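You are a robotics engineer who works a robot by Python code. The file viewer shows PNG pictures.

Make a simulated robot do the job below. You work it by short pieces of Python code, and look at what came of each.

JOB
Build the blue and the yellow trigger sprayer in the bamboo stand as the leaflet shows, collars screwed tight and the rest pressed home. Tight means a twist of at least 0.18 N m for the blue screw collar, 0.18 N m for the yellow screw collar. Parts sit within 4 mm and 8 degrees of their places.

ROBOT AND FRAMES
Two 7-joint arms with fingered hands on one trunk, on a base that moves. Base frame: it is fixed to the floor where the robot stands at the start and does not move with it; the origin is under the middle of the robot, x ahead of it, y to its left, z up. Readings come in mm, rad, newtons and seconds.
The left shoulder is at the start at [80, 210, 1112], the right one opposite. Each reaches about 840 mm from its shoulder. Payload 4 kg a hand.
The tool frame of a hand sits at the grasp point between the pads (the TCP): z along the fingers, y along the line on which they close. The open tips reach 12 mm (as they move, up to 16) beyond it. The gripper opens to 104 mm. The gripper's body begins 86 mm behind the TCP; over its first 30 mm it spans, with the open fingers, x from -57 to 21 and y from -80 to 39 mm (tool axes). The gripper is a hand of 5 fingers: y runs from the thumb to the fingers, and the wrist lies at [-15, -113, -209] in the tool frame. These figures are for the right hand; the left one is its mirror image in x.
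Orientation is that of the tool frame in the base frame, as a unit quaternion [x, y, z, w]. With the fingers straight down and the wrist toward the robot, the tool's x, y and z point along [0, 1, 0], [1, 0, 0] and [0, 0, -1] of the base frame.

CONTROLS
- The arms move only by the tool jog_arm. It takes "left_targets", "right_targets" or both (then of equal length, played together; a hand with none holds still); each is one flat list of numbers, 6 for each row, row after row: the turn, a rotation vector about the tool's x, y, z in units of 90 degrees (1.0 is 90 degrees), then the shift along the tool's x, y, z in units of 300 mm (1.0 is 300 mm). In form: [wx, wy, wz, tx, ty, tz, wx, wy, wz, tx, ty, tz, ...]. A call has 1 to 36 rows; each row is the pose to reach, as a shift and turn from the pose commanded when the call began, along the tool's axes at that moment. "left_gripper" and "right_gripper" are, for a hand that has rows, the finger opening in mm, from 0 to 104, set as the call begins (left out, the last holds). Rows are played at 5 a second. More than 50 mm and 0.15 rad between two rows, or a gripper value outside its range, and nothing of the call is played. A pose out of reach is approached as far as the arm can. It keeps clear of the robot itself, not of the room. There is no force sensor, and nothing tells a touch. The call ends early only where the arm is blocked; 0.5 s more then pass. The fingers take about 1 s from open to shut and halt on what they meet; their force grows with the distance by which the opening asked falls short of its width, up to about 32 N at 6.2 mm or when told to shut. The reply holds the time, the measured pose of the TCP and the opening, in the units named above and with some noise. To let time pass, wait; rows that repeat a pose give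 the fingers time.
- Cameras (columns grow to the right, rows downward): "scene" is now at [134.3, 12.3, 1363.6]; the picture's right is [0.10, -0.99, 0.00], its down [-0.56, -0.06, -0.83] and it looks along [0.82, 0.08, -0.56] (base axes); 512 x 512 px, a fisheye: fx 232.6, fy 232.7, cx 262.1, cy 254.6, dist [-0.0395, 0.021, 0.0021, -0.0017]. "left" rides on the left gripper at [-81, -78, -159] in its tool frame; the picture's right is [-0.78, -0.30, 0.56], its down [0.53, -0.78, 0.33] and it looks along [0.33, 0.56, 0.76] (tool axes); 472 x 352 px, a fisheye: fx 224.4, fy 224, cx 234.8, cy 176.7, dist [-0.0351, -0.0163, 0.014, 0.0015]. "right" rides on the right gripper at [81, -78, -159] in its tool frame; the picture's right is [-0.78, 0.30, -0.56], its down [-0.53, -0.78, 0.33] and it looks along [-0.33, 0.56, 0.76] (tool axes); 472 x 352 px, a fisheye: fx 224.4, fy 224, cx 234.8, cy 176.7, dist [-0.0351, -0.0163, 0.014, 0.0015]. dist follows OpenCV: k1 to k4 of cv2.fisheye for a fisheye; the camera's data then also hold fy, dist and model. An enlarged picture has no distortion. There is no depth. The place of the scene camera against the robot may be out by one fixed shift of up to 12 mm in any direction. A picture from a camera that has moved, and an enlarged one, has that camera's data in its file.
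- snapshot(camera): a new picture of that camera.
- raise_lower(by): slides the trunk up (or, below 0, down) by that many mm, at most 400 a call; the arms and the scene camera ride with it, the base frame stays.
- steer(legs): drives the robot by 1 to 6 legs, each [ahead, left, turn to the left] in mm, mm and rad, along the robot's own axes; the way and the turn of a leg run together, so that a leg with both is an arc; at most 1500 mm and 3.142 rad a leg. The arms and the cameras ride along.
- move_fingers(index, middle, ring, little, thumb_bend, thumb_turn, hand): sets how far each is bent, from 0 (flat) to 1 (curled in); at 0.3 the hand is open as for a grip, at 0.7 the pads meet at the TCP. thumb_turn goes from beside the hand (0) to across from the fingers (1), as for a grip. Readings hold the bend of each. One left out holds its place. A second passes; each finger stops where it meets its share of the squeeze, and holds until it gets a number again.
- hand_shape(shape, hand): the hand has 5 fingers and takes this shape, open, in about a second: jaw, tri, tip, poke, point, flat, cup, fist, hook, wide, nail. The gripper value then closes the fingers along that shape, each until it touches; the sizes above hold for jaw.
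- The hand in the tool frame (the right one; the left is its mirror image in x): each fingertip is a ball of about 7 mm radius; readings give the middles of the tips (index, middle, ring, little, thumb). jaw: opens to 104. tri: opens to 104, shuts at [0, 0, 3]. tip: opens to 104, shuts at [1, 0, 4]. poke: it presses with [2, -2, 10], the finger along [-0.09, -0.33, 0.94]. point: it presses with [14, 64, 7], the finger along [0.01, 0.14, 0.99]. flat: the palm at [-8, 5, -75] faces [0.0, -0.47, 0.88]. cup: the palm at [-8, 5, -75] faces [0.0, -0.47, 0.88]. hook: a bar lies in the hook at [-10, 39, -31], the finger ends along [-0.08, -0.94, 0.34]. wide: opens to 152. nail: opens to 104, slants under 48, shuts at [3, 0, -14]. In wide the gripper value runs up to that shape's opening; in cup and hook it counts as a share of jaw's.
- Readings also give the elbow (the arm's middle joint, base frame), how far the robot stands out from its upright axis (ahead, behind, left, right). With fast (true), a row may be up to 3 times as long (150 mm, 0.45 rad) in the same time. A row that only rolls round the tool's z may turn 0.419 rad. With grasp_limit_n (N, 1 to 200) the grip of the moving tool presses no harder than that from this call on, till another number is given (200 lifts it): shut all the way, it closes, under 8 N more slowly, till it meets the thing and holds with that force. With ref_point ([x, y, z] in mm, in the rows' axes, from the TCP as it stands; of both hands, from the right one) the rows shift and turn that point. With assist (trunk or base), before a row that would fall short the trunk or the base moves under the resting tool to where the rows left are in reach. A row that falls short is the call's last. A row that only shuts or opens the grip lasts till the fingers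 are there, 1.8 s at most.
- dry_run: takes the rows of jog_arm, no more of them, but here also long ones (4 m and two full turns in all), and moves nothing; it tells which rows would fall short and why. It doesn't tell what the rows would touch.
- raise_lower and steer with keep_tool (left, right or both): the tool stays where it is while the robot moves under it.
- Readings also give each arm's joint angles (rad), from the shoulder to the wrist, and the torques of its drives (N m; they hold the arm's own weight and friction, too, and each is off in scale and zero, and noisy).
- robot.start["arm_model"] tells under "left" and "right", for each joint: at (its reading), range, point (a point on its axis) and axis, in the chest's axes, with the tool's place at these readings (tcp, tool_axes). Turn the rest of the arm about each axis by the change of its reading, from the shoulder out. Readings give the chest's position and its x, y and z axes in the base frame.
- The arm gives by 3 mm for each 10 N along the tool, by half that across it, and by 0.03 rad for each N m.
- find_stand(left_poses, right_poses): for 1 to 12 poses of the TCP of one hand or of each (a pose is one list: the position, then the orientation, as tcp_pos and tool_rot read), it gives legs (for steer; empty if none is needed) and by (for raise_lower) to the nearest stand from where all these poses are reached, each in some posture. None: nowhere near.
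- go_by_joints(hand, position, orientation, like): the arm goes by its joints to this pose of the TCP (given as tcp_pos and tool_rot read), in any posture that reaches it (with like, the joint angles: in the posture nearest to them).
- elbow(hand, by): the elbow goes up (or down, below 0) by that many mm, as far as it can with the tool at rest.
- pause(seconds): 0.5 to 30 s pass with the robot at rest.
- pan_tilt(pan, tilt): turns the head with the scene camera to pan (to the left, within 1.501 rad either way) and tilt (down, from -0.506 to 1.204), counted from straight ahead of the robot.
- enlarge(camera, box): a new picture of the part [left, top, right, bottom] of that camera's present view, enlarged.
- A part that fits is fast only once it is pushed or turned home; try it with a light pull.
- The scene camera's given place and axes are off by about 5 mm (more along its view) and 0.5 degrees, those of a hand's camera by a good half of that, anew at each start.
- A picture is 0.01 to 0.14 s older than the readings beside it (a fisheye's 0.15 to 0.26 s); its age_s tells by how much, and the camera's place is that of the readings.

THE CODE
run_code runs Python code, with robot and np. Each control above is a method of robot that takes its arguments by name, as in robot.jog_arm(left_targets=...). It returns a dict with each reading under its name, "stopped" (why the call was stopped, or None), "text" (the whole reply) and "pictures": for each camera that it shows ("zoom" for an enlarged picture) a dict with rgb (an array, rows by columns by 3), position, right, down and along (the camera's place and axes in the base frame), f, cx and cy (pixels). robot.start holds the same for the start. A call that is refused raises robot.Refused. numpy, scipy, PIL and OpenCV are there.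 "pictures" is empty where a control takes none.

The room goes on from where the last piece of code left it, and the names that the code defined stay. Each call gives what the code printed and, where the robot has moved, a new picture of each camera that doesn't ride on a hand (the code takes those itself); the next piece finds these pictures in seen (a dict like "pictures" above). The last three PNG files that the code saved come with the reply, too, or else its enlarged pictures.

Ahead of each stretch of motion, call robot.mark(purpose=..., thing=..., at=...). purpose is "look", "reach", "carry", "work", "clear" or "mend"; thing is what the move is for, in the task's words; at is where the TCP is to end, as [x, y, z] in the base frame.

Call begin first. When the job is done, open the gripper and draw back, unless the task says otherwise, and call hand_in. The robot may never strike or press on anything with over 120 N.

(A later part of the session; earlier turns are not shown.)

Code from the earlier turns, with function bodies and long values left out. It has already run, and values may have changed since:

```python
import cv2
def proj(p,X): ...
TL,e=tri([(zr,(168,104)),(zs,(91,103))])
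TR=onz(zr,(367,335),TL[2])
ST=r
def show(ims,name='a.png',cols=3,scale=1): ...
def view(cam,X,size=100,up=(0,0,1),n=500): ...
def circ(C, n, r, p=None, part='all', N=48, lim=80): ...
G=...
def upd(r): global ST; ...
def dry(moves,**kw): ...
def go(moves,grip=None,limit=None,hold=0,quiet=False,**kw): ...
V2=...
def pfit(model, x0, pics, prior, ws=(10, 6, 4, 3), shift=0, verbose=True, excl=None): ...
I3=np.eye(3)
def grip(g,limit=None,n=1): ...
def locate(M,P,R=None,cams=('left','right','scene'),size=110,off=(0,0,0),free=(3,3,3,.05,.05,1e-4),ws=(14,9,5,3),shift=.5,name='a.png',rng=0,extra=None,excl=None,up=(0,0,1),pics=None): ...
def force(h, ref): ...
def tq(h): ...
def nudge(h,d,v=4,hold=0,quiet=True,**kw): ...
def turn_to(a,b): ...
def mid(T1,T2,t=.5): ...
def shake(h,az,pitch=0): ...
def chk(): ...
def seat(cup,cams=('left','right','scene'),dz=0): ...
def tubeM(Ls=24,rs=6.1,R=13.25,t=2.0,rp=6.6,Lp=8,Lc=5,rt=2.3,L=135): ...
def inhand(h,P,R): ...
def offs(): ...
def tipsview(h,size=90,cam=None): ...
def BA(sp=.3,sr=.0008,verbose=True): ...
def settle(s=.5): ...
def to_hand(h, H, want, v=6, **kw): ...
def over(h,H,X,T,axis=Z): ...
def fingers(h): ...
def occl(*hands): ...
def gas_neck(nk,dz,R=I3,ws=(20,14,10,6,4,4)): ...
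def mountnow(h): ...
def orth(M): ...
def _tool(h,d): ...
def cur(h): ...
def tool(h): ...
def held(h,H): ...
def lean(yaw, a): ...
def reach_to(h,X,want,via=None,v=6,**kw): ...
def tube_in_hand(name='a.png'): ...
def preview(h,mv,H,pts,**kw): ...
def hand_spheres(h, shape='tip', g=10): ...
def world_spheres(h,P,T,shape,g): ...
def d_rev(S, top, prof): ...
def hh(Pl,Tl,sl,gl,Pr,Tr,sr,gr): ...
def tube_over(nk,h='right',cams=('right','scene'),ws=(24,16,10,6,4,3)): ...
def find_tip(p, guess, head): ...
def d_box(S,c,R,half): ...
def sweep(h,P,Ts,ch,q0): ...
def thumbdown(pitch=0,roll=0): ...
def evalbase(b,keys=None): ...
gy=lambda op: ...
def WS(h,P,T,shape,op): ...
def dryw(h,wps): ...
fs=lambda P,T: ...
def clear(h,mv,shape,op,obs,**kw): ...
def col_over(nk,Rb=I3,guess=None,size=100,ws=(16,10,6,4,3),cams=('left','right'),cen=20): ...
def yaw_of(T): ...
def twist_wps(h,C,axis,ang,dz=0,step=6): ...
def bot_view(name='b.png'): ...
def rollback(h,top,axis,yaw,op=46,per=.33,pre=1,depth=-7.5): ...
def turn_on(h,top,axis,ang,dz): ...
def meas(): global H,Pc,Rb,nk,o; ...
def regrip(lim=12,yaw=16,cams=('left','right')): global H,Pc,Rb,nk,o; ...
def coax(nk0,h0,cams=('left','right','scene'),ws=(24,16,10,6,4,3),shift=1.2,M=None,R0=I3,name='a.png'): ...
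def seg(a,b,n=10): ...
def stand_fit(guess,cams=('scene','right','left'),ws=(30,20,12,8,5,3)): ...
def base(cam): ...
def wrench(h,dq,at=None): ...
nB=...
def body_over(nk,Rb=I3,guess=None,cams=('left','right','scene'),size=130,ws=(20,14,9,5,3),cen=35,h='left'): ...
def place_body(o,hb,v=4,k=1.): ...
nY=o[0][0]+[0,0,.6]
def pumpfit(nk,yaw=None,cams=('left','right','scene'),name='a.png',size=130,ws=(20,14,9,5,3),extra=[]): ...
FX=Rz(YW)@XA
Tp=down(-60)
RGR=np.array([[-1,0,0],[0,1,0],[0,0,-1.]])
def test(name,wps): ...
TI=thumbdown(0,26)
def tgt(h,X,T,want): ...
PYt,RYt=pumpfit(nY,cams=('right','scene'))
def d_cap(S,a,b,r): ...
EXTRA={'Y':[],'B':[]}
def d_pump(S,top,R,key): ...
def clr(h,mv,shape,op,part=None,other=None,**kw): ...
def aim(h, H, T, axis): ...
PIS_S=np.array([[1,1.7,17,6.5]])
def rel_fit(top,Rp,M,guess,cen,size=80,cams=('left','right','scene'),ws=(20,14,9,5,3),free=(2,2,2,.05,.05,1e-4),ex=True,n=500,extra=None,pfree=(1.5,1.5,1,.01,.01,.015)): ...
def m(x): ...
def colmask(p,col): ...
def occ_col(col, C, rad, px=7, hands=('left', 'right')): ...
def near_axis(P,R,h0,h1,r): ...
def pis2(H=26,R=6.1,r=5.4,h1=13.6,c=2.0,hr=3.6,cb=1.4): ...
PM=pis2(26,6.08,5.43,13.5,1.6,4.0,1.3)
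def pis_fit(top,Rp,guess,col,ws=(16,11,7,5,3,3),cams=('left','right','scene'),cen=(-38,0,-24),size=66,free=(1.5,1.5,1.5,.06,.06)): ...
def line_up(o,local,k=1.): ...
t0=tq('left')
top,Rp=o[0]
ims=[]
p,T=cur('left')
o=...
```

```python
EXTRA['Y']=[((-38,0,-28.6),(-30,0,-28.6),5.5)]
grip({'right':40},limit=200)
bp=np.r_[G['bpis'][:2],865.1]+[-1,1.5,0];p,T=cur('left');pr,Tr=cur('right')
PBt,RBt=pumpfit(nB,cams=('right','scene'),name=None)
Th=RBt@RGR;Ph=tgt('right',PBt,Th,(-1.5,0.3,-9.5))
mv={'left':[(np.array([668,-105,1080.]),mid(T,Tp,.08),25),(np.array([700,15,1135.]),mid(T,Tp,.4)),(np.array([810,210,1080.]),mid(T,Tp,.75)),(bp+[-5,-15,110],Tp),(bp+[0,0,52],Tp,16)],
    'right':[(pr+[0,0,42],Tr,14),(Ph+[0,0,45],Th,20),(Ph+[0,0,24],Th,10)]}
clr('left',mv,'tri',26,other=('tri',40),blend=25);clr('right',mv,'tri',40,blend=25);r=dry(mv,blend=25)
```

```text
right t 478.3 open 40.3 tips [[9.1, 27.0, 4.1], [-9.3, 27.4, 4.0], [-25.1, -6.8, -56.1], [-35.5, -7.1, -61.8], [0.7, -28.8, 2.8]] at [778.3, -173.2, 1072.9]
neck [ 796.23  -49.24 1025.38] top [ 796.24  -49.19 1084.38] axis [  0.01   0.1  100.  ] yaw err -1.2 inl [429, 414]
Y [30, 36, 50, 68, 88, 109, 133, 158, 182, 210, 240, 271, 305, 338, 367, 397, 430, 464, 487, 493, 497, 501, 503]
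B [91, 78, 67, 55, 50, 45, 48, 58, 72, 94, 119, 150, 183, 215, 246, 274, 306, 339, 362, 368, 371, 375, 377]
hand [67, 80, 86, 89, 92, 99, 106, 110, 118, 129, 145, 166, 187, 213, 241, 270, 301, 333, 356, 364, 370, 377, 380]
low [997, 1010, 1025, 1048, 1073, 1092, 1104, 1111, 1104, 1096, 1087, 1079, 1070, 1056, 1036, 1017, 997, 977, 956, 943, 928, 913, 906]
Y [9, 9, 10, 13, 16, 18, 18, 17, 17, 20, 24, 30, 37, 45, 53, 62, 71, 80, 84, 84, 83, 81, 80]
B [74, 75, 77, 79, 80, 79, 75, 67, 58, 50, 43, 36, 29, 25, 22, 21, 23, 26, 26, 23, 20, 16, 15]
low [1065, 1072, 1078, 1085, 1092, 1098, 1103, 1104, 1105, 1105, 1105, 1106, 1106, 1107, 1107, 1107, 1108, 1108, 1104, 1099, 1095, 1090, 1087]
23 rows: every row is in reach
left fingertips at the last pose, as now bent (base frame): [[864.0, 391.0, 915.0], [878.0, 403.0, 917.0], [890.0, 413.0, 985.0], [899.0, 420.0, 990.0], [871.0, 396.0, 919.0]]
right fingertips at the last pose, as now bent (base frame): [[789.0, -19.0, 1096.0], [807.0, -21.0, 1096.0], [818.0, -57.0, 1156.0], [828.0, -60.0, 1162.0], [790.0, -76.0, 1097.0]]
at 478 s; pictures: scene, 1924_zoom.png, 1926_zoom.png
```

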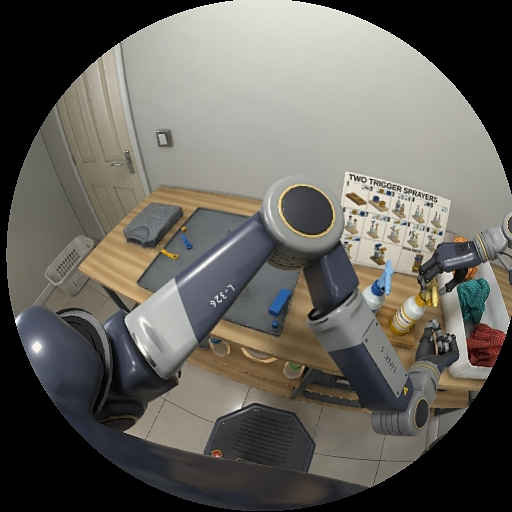

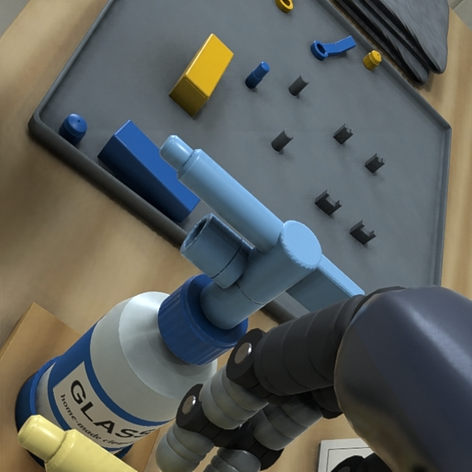

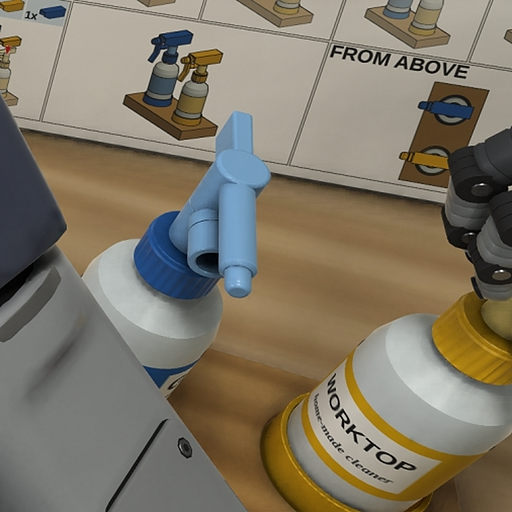

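```python
mv['right'][-1]=(Ph,Th,12)
robot.mark(purpose='reach',thing='blue piston',at=[float(x) for x in bp+[0,0,24]])
go(mv,blend=25,grip={'left':26});settle()
bp,_=locate(PM,bp,I3,size=60,off=(0,0,13),free=(2,2,.7,1e-4,1e-4,1e-4),ws=(24,14,9,5,3),excl=occl('left','right'),cams=('left','scene'),name='b.png');inhand('left',bp,I3)
PBt,RBt=pumpfit(nB,cams=('right','scene'));Hr=inhand('right',PBt,RBt)
PYt,RYt=pumpfit(nY,cams=('right','scene'),name='c.png')
```

```text
left t 484.1 rows 23 at [870.33 396.99 919.79] err [1.1  0.57 2.69] rot [ 2.59 -2.35 -3.37] open 26.2
right t 484.1 rows 23 at [ 793.37  -47.77 1077.02] err [-1.34  1.51  2.14] rot [ 4.46 -3.26 -2.29] open 40.3
loc [869.6  396.61 865.33] sd [0.45 0.37 0.47] zaxis [  0.  -0. 100.] xaxis [100.   0.  -0.] inl [136, 96] sh [ 0.02 -0.7  -0.43  0.46]
 in hand [-1.07  0.1  54.56] z [   0.34   -0.1  -100.  ] x [86.77 49.7   0.24]
neck [ 795.68  -49.54 1025.8 ] top [ 795.74  -49.6  1084.8 ] axis [  0.1  -0.1 100. ] yaw err -1.4 inl [358, 408]
 in hand [-2.69 -1.39 -8.04] z [  -0.33    0.28 -100.  ] x [-100.     -0.11    0.33]
neck [ 783.84 -173.94 1025.77] top [ 783.87 -173.9  1084.77] axis [  0.04   0.07 100.  ] yaw err -1.9 inl [411]
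at 485 s; pictures: scene, b.png, a.png, c.png
```

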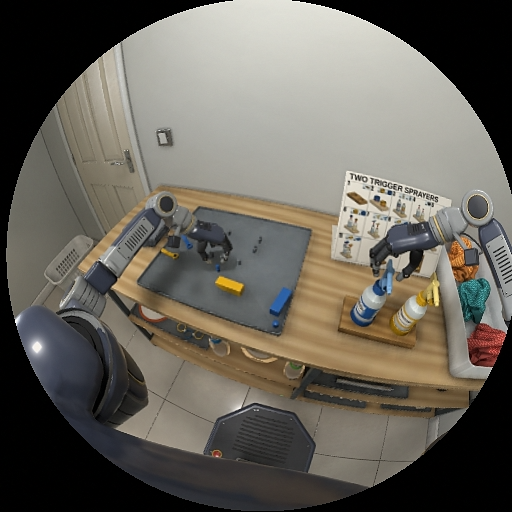

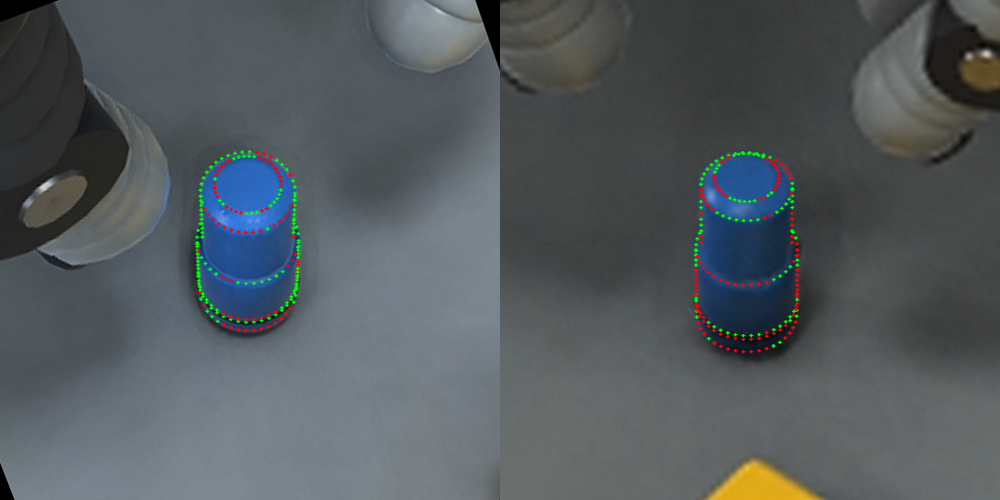

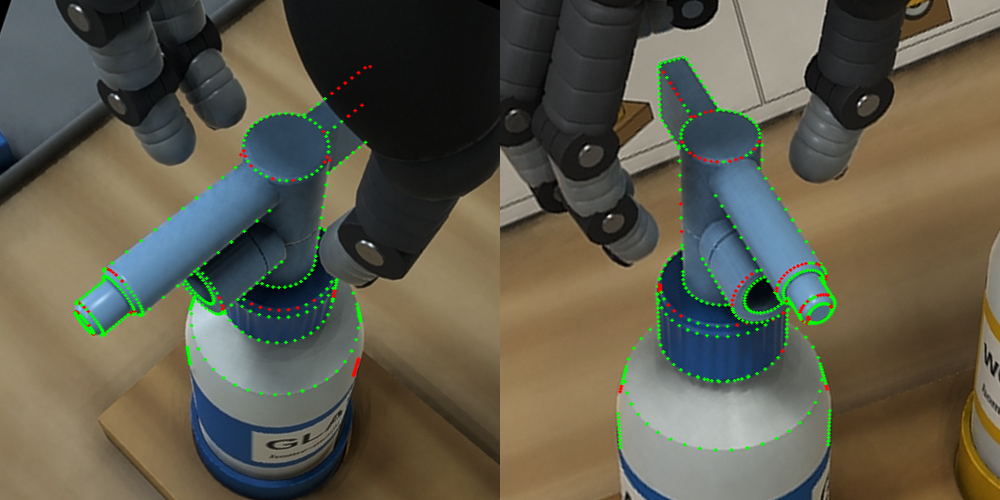

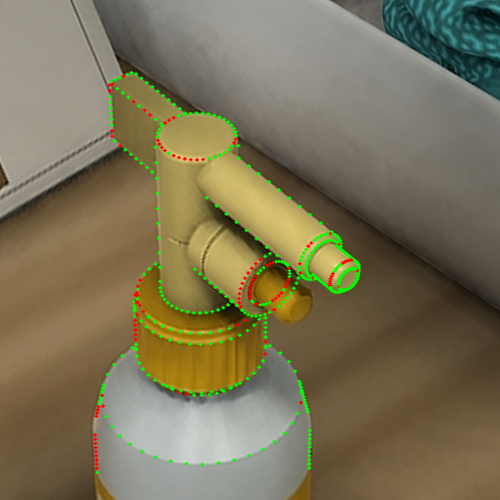

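```python
Pl=tgt('left',bp+[0,0,26],Tp,(0,1.8,-2.3))
go({'left':[(Pl+[0,0,12],Tp,8),(Pl,Tp,4)]},blend=5)
d=Hr[0]-np.array([-2.3,0.2,-9.5])
upd(robot.jog_arm(right_targets=[0,0,0]+list(d/300),right_gripper=0.,grasp_limit_n=18))
H=inhand('left',bp+[0,0,26],I3)
if np.abs(H[0]-[0,1.8,-2.3]).max()>1.5: to_hand('left',H[0],(0,1.8,-2.3),v=3);H=inhand('left',bp+[0,0,26],I3)
grip({'left':0},limit=7)
HL=(np.array([.6,0.3,H[0][2]+25.5]),H[1]);p,T=cur('left')
show([view('left',bp+[0,0,13],60)['rgb'],view('scene',bp+[0,0,13],60)['rgb']],'b.png',2)
PBt,RBt=pumpfit(nB,cams=('right','scene'))
mouth=PBt+RBt@np.array([-30.7,0,-28.6]);fx=RBt[:,0]
Ti=aim('left',HL,TI,-fx);Pn=tgt('left',mouth-fx*9,Ti,HL[0])
mv={'left':[(p+[0,0,20],T,10),(p+[-10,-25,90],T,25),(np.array([770,190,1080.]),mid(T,Ti,.4)),(np.array([700,40,1068.]),mid(T,Ti,.8)),(Pn-fx*42,Ti,20),(Pn,Ti,10)]}
clr('left',mv,'tri',2,PIS_S,other=('tri',12),blend=25);r=dry(mv,blend=25)
```

```text
left t 486.2 rows 7 at [868.16 398.81 888.28] err [-0.53  0.65 -0.75] rot [1.5  0.71 4.8 ] open 26.2
 in hand [ 0.15  2.5  -2.72] z [   0.02   -0.14 -100.  ] x [86.36 50.42 -0.05]
left t 488.3 open 0.2 tips [[-7.9, 4.4, 5.2], [9.4, 7.2, 4.1], [25.4, -7.1, -58.3], [36.0, -7.7, -63.2], [1.0, -12.3, 2.9]] at [869.4, 397.1, 889.1]
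neck [ 797.25  -49.63 1025.93] top [ 797.73  -49.36 1084.93] axis [  0.81   0.47 100.  ] yaw err -1.1 inl [358, 375]
Y [504, 503, 499, 492, 484, 462, 427, 394, 365, 332, 302, 275, 251, 229, 205, 184, 164, 148, 133, 118, 105, 97, 91, 85, 83]
B [379, 378, 375, 367, 360, 338, 304, 274, 242, 210, 183, 159, 138, 116, 97, 80, 64, 52, 40, 29, 20, 14, 11, 9, 5]
hand [391, 388, 380, 366, 352, 322, 281, 241, 206, 174, 145, 122, 108, 97, 89, 91, 83, 75, 68, 64, 57, 49, 40, 31, 27]
low [870, 879, 896, 919, 942, 965, 983, 1001, 1019, 1037, 1055, 1059, 1059, 1056, 1053, 1051, 1037, 1025, 1013, 1001, 994, 993, 992, 992, 992]
25 rows: every row is in reach
left fingertips at the last pose, as now bent (base frame): [[740.0, -41.0, 1048.0], [738.0, -51.0, 1062.0], [677.0, -37.0, 1082.0], [671.0, -40.0, 1093.0], [740.0, -31.0, 1063.0]]
at 488 s; pictures: scene, b.png, a.png
```

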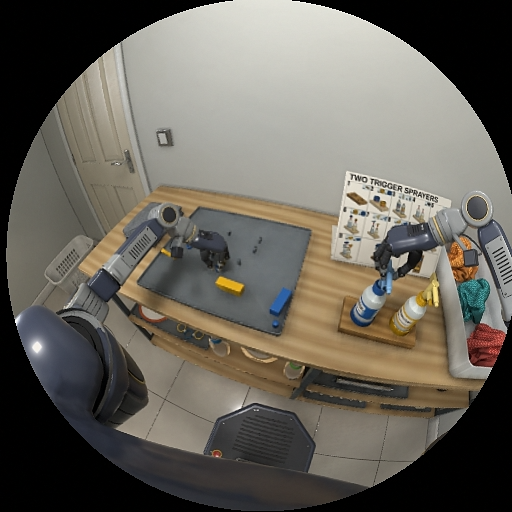

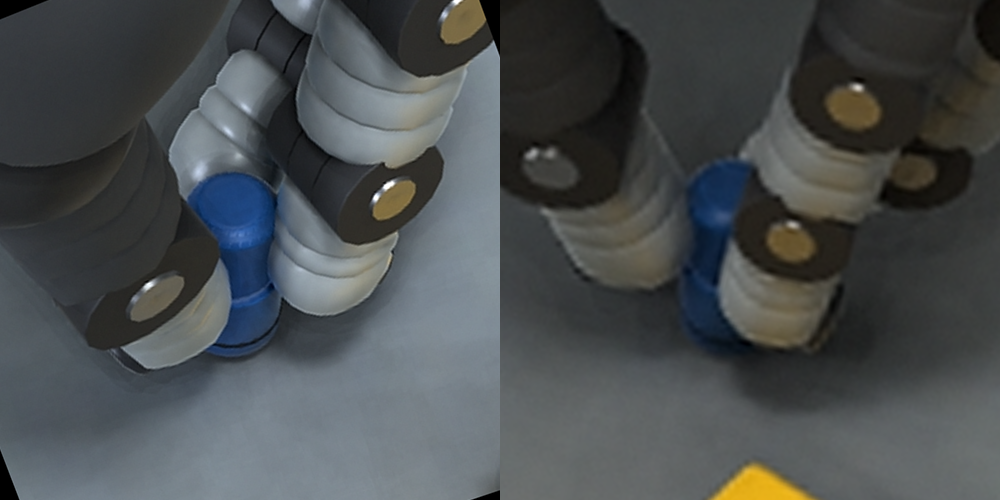

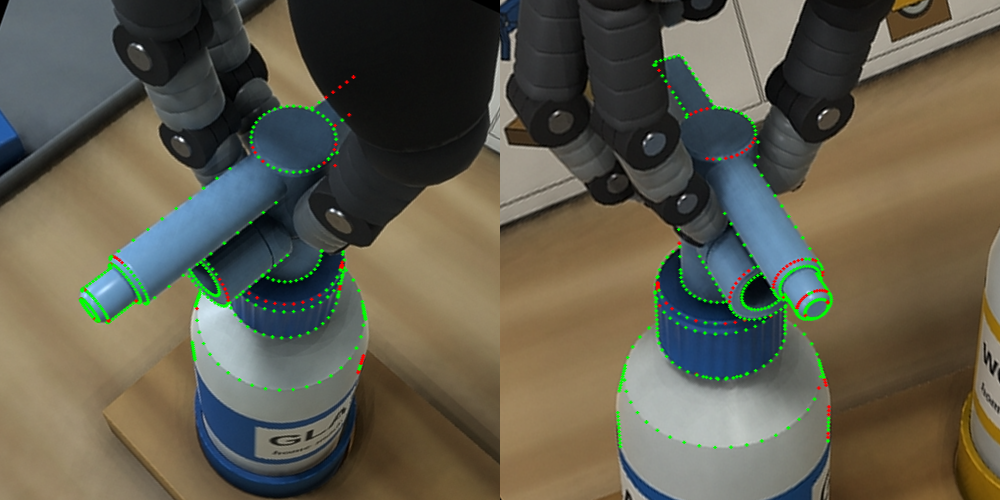

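```python
robot.mark(purpose='carry',thing='blue piston',at=[float(x) for x in mouth-fx*10])
go(mv,blend=25);settle()
g=held('left',(HL[0],turn_to([0,0,-1],[.035,.06,-1])@HL[1]))
o,H=pis_fit(PBt,RBt,g,'B',ws=(24,16,11,7,5,3),free=(2,2,2,.08,.08))
show([q['rgb'] for q in pis_fit.pics],'b.png',3)
```

```text
left t 494.5 rows 25 at [ 735.56  -40.04 1055.4 ] err [-0.13  0.3  -0.97] rot [-2.76 -0.61 -0.44] open 1.9
pump [ 798.69  -51.84 1085.52] yaw err -0.1 tilt [ 1.39 -0.58 99.99] inl [185, 273, 286]
piston in pump [-41.68   2.94 -29.69] [-99.59  -8.99  -0.95]
 in hand [ 1.19 -0.24 22.05] z [  4.52   9.58 -99.44] x [86.14 50.03  8.74]
at 495 s; pictures: scene, a.png, b.png
```

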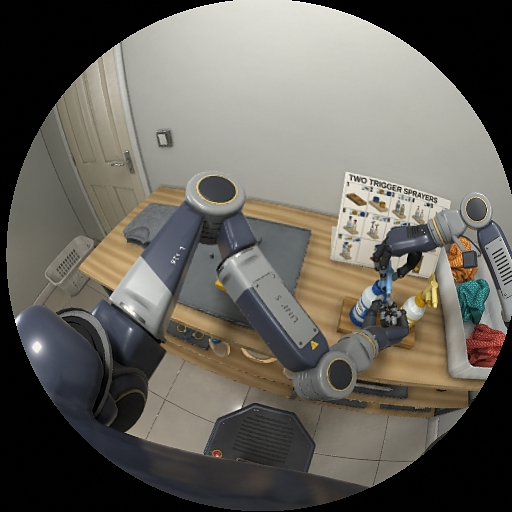

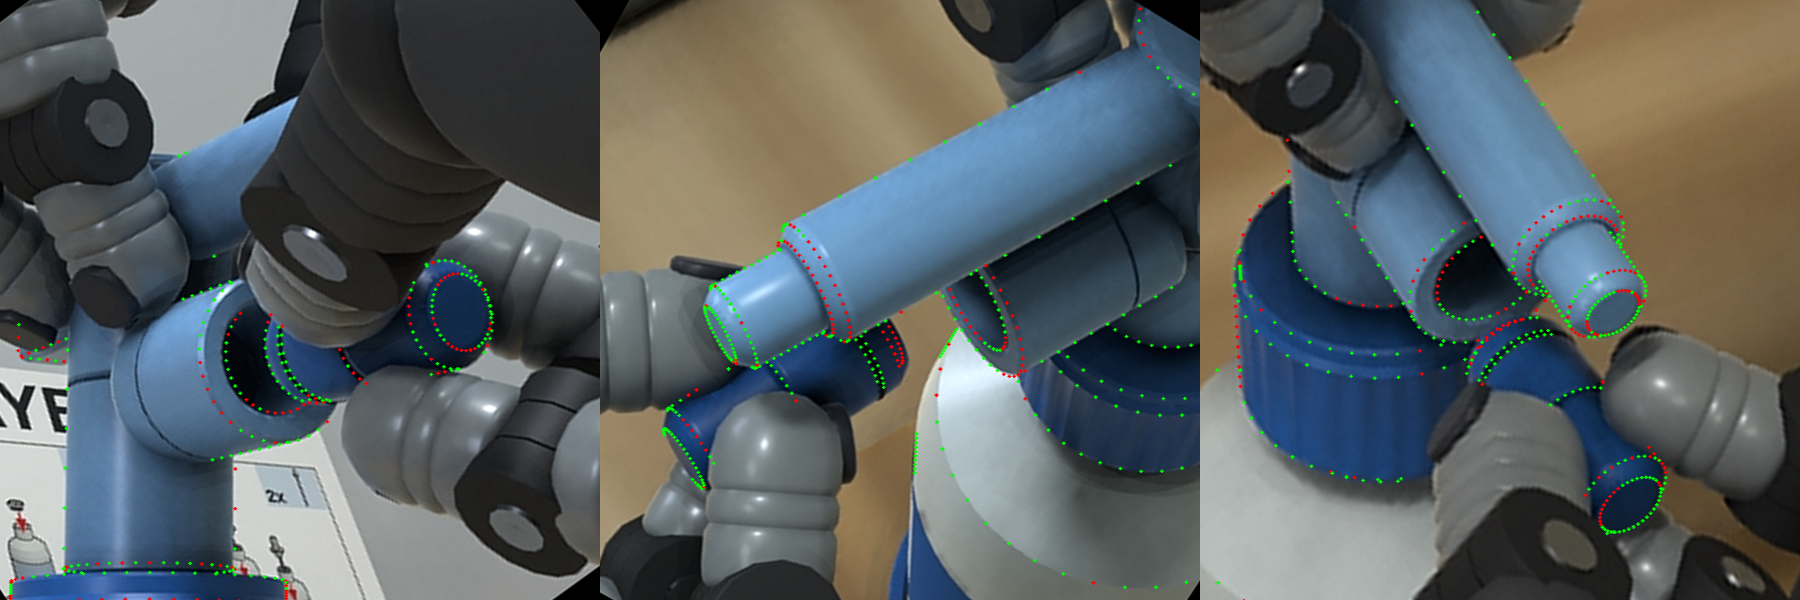

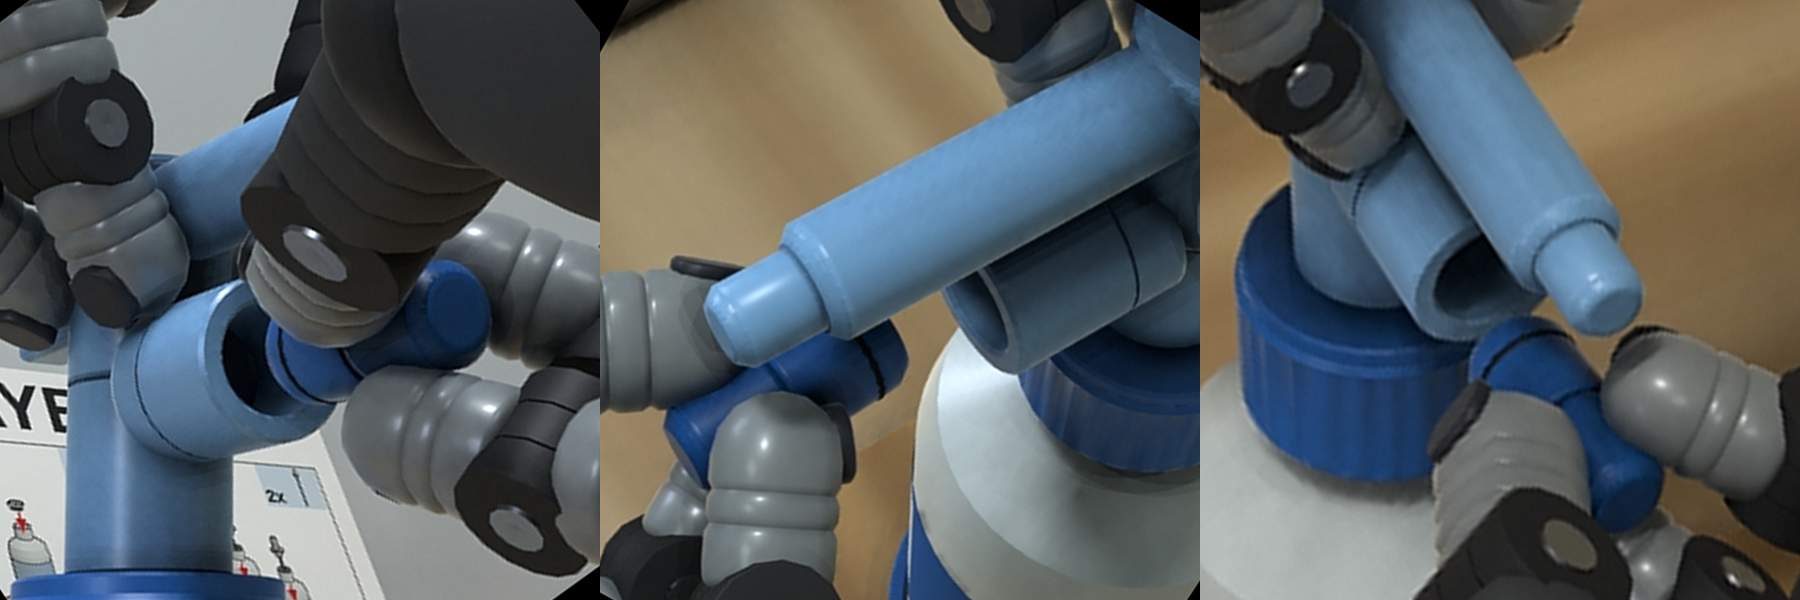

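```python
HL=H
Pn,Tn=line_up(o,(-34,0,-28.6),.9)
go({'left':[(Pn,Tn,3)]},w=.05);settle()
o,H=pis_fit(*o[0],held('left',HL),'B')
```

```text
left t 495.9 rows 3 at [ 742.14  -42.29 1057.82] err [-0.94  0.15  1.26] rot [ 2.56  0.79 -2.14] open 2.0
pump [ 797.85  -51.51 1086.04] yaw err -0.3 tilt [ 1.07 -0.5  99.99] inl [158, 277, 220]
piston in pump [-34.47  -0.22 -27.79] [-99.98  -0.64  -1.95]
 in hand [ 0.92 -0.37 21.6 ] z [  2.29  10.16 -99.46] x [86.2  50.19  7.12]
at 496 s; pictures: scene, a.png
```

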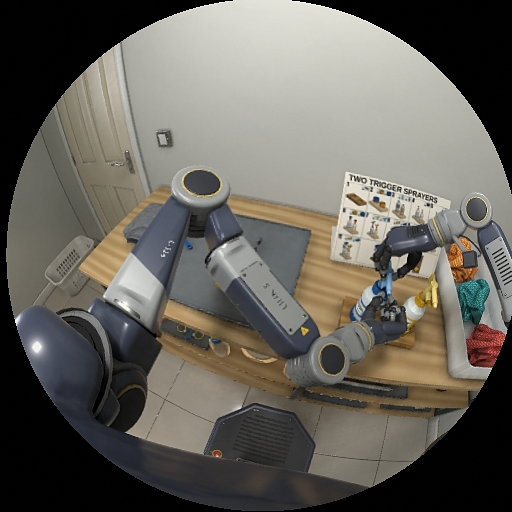

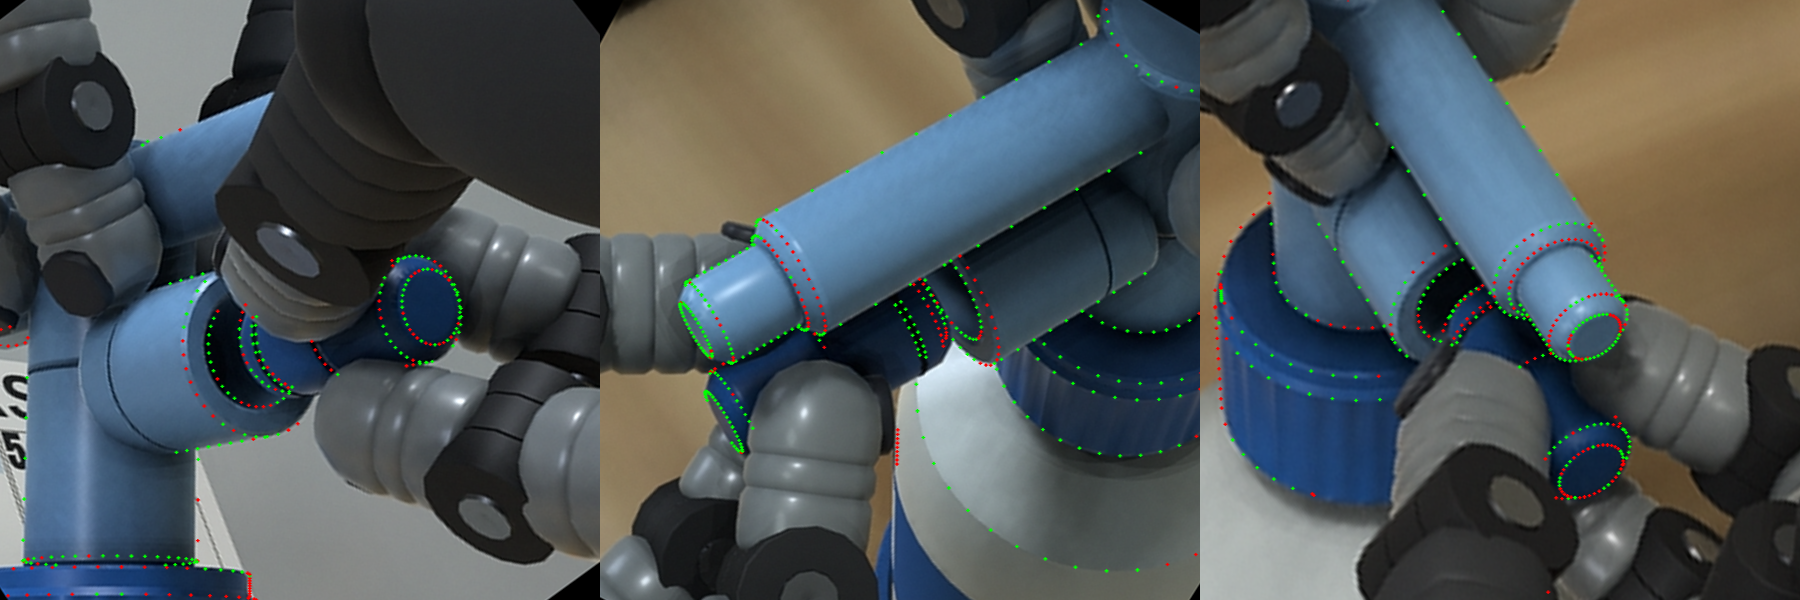

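```python
HL=H;top,Rp=o[0];p,T=cur('left');t0=tq('left')
d=Rp@np.array([0,.2,-.6])
robot.mark(purpose='work',thing='blue piston',at=[float(x) for x in p+d+Rp[:,0]*14])
go({'left':[(p+d+Rp[:,0]*1.5,T,2),(p+d+Rp[:,0]*14.5,T,3)]},blend=1.5);settle();print(force('left',t0))
o,H=pis_fit(top,Rp,held('left',HL),'B',free=(2,.6,.6,.03,.03))
```

```text
left t 498.0 rows 7 at [ 755.49  -43.44 1057.26] err [-1.17  0.63  0.04] rot [-2.33  0.34 -1.32] open 2.0
[-0.11 -0.58 -0.14]
pump [ 798.08  -51.39 1085.66] yaw err -0.3 tilt [ 1.16 -0.35 99.99] inl [126, 194, 188]
piston in pump [-19.92   0.06 -28.05] [-99.95  -1.63  -2.82]
 in hand [ 0.97 -0.15 23.15] z [  2.11  11.61 -99.3 ] x [86.19 50.13  7.69]
at 499 s; pictures: scene, a.png
```

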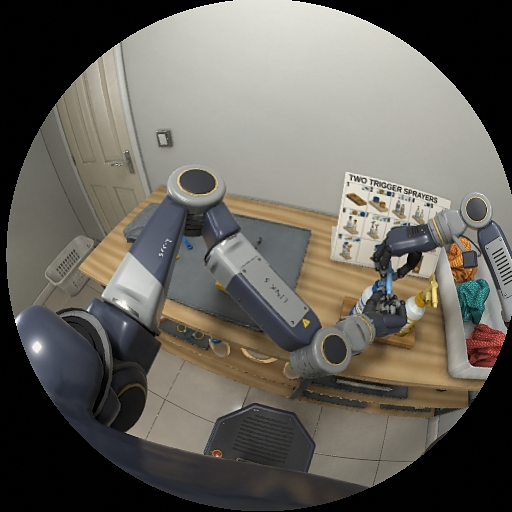

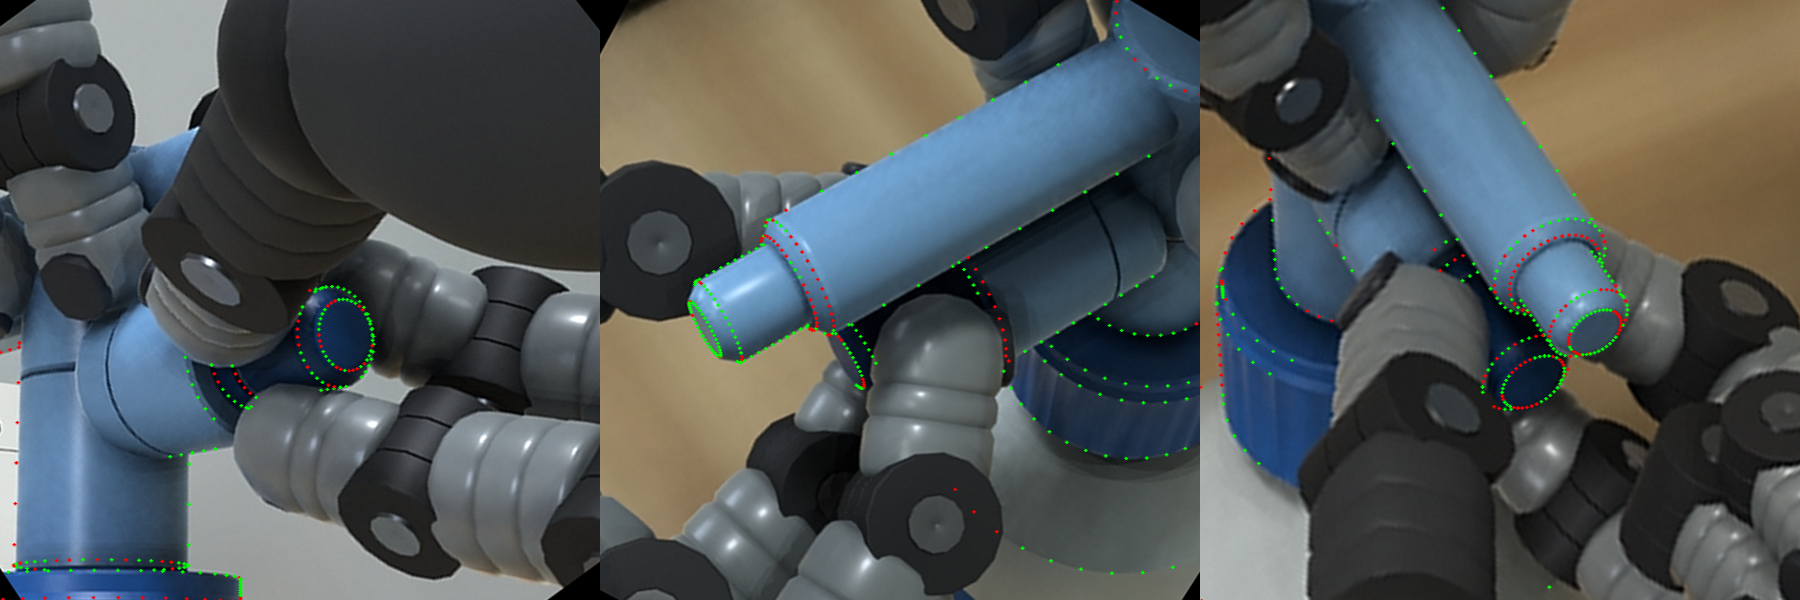

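```python
top,Rp=o[0]
grip({'left':14},limit=200)
p,T=cur('left');Tq=aim('left',(None,np.diag([1,-1,-1.])),T,-Rp[:,0])
end=top+Rp@np.array([-20-26,0,-29.3]);Pq=tgt('left',end,Tq,(0,0.3,14))
go({'left':[(Pq,Tq,6)]},w=.06)
grip({'left':0})
H=inhand('left',end,Rp);print(force('left',t0))
p,T=cur('left');t0=tq('left');d=T@np.r_[H[0][:2]-[0,0],0]
tr=H[0][2]-8.3+3.3+13
go({'left':[(p+d+Rp[:,0]*2,T,3),(p+d+Rp[:,0]*tr,T,3.5)]},blend=2,hold=1);print(force('left',t0),ST['left_fingertips'])
o,H=pis_fit(top+Rp[:,0]*4,Rp,(top+Rp@np.array([-12,0,-28.6]),turn_to(o[1][1][:,2],-Rp[:,0])@o[1][1]),'B',free=(2.5,.5,.5,.02,.02),ws=(24,16,11,7,5,3))
show([q['rgb'] for q in pis_fit.pics],'b.png',3)
```

```text
left t 499.8 open 15.1 tips [[-8.2, 13.8, 3.7], [8.8, 14.0, 3.5], [24.8, -7.1, -56.6], [36.1, -7.9, -65.9], [-0.1, -15.4, 3.1]] at [757.1, -44.5, 1056.6]
left t 501.0 rows 3 at [ 738.35  -43.17 1055.59] err [ 0.1   0.39 -1.61] rot [5.01 0.3  3.67] open 15.2
left t 502.1 open 0.2 tips [[-9.0, 3.4, 4.4], [7.6, 3.3, 4.3], [24.3, -7.3, -56.6], [37.5, -7.9, -61.5], [-0.5, -6.0, 3.3]] at [738.7, -44.7, 1056.1]
 in hand [ 1.57 -0.4  13.98] z [ 89.84 -43.92  -0.01] x [  0.22   0.43 100.  ]
[-0.27 -0.38 -0.62]
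left t 504.6 rows 9 at [ 757.45  -47.4  1056.84] err [-2.58 -0.77  0.02] rot [-6.94  1.49 -6.84] open 0.2
[-5.4   0.53 -2.05] [[-9.3, -0.5, 3.0], [10.2, -9.0, -2.0], [25.2, -5.2, -66.1], [37.1, -5.0, -69.5], [0.0, 7.7, -2.7]]
pump [ 801.98  -51.34 1086.13] yaw err 3.5 tilt [ 3.44 -0.65 99.94] inl [127, 121, 225]
piston in pump [-17.15   0.47 -28.47] [-99.99   0.98   0.77]
 in hand [ 1.13 -1.75 26.52] z [  5.23   3.95 -99.79] x [86.12 50.41  6.51]
at 505 s; pictures: scene, a.png, b.png
```

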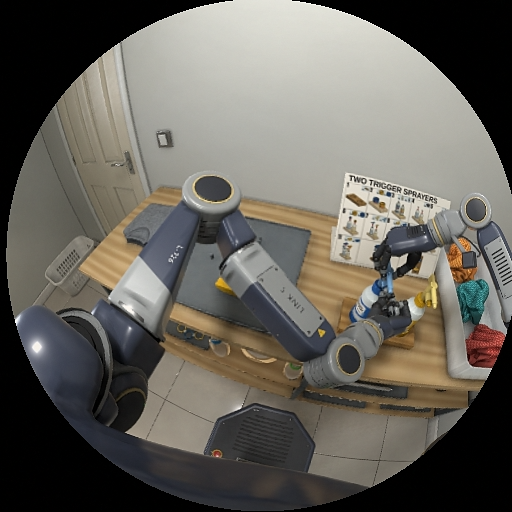

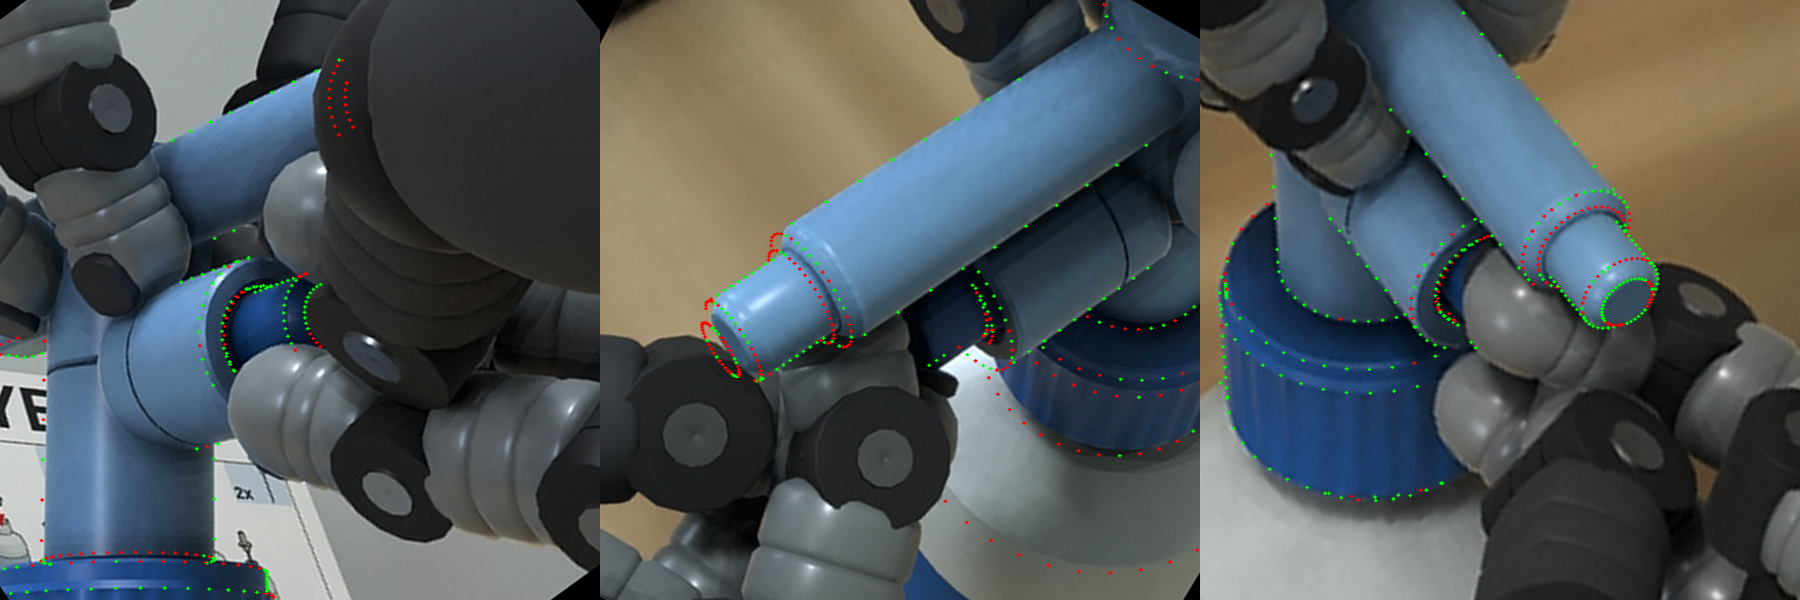

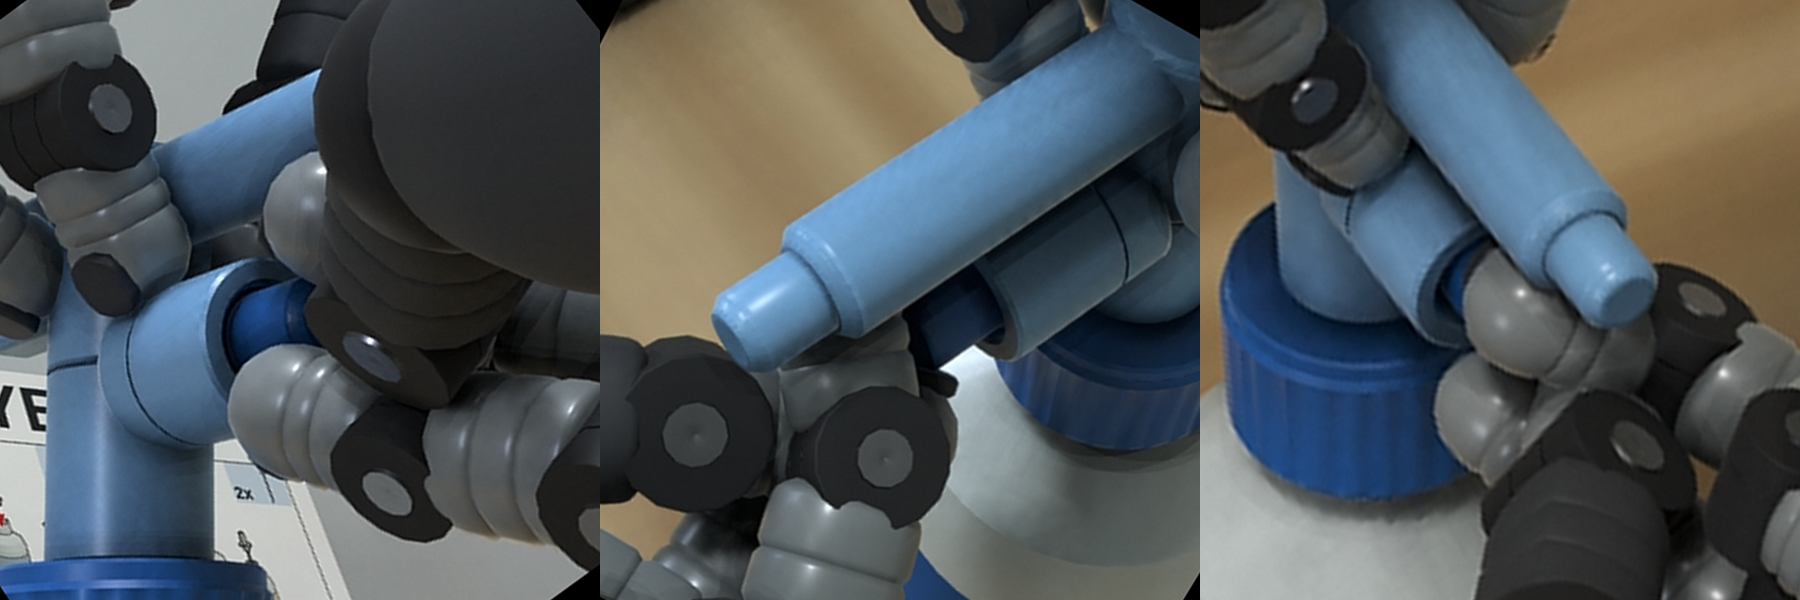

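```python
p,T=cur('left')
robot.mark(purpose='clear',thing='blue piston',at=[float(x) for x in p-FX*45])
go({'left':[(p-FX*14+[0,0,-.5],T,6),(p-FX*48+[0,2,-1],T,16)]},blend=8);settle();print(ST['left_fingertips'])
o,H=pis_fit(PBt+[1,-1.5,0],RBt,(PBt+[1,-1.5,0]+RBt@np.array([-17.3,0,-28.6]),turn_to(o[1][1][:,2],-RBt[:,0])@o[1][1]),'B',free=(2.5,.7,.7,.04,.04),ws=(24,16,11,7,5,3))
show([q['rgb'] for q in pis_fit.pics],'b.png',3)
```

```text
left t 506.3 rows 6 at [ 713.92  -39.58 1056.36] err [4.13 0.05 0.52] rot [ 2.54 -0.94  4.88] open 0.2
[[-8.6, -0.6, 1.6], [10.2, -9.0, -2.0], [24.0, -4.2, -65.7], [37.3, -5.1, -71.0], [0.2, 8.7, -3.9]]
pump [ 797.76  -51.71 1085.07] yaw err -3.6 tilt [ 1.39 -0.53 99.99] inl [319, 241, 270]
piston in pump [-17.41  -0.   -28.52] [-99.99   0.71  -0.8 ]
 in hand [ 1.56 -0.03 66.84] z [ -3.44  -5.85 -99.77] x [86.33 50.12 -5.92]
at 507 s; pictures: scene, a.png, b.png
```

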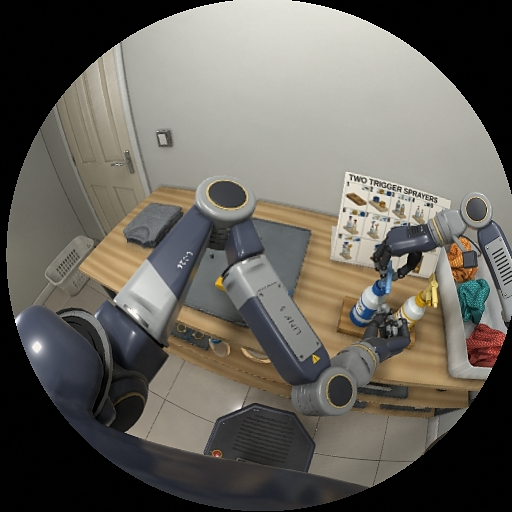

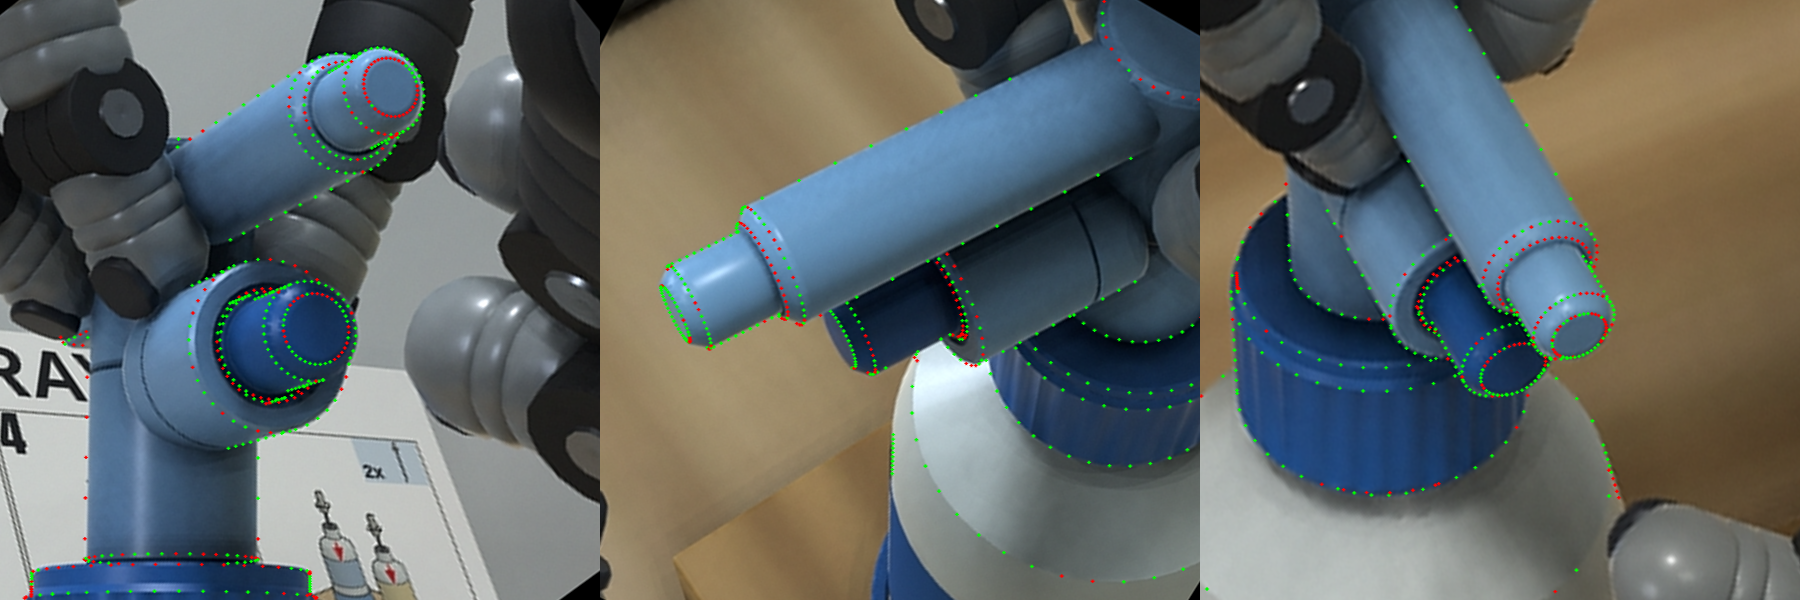

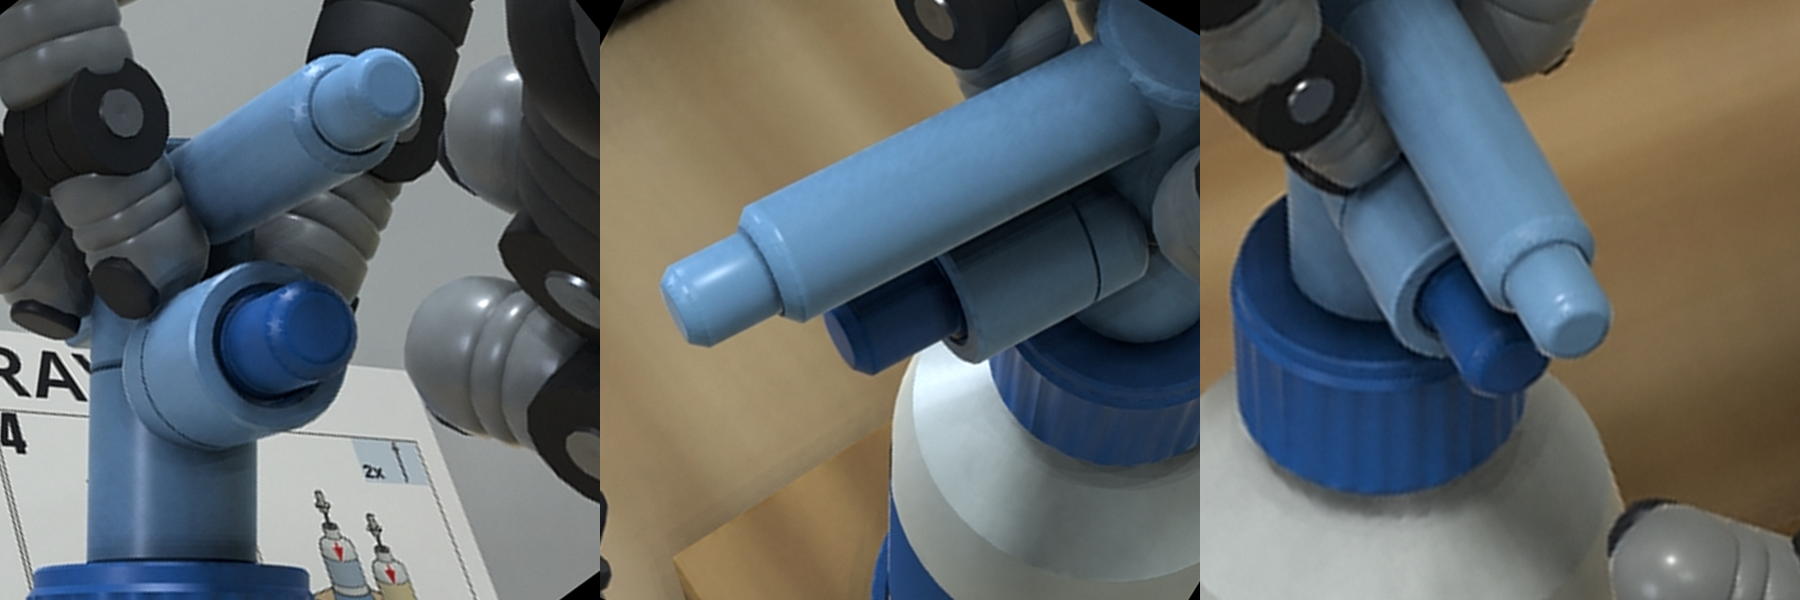

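```python
EXTRA['B']=[((-38,0,-28.6),(-30,0,-28.6),5.5)]
print(TL,TR)
# leaflet plane: foot x=1017,z=861 ; top x=1145,z=1140
def leaf(u,v): # u 0..1 left->right, v 0..1 top->bottom
    top=TL+(TR-TL)*u;bot=np.array([1017,top[1],868.]);return top+(bot-top)*v
show([view('scene',leaf(.5,.55),430,n=1100)['rgb']],'a.png',1)
show([q['rgb'] for k in('btrig','ytrig') for q in V2[k]],'b.png',3)
```

```text
[1144.64   50.41 1140.17] [1145.12 -358.88 1140.17]
at 507 s; pictures: a.png, b.png
```

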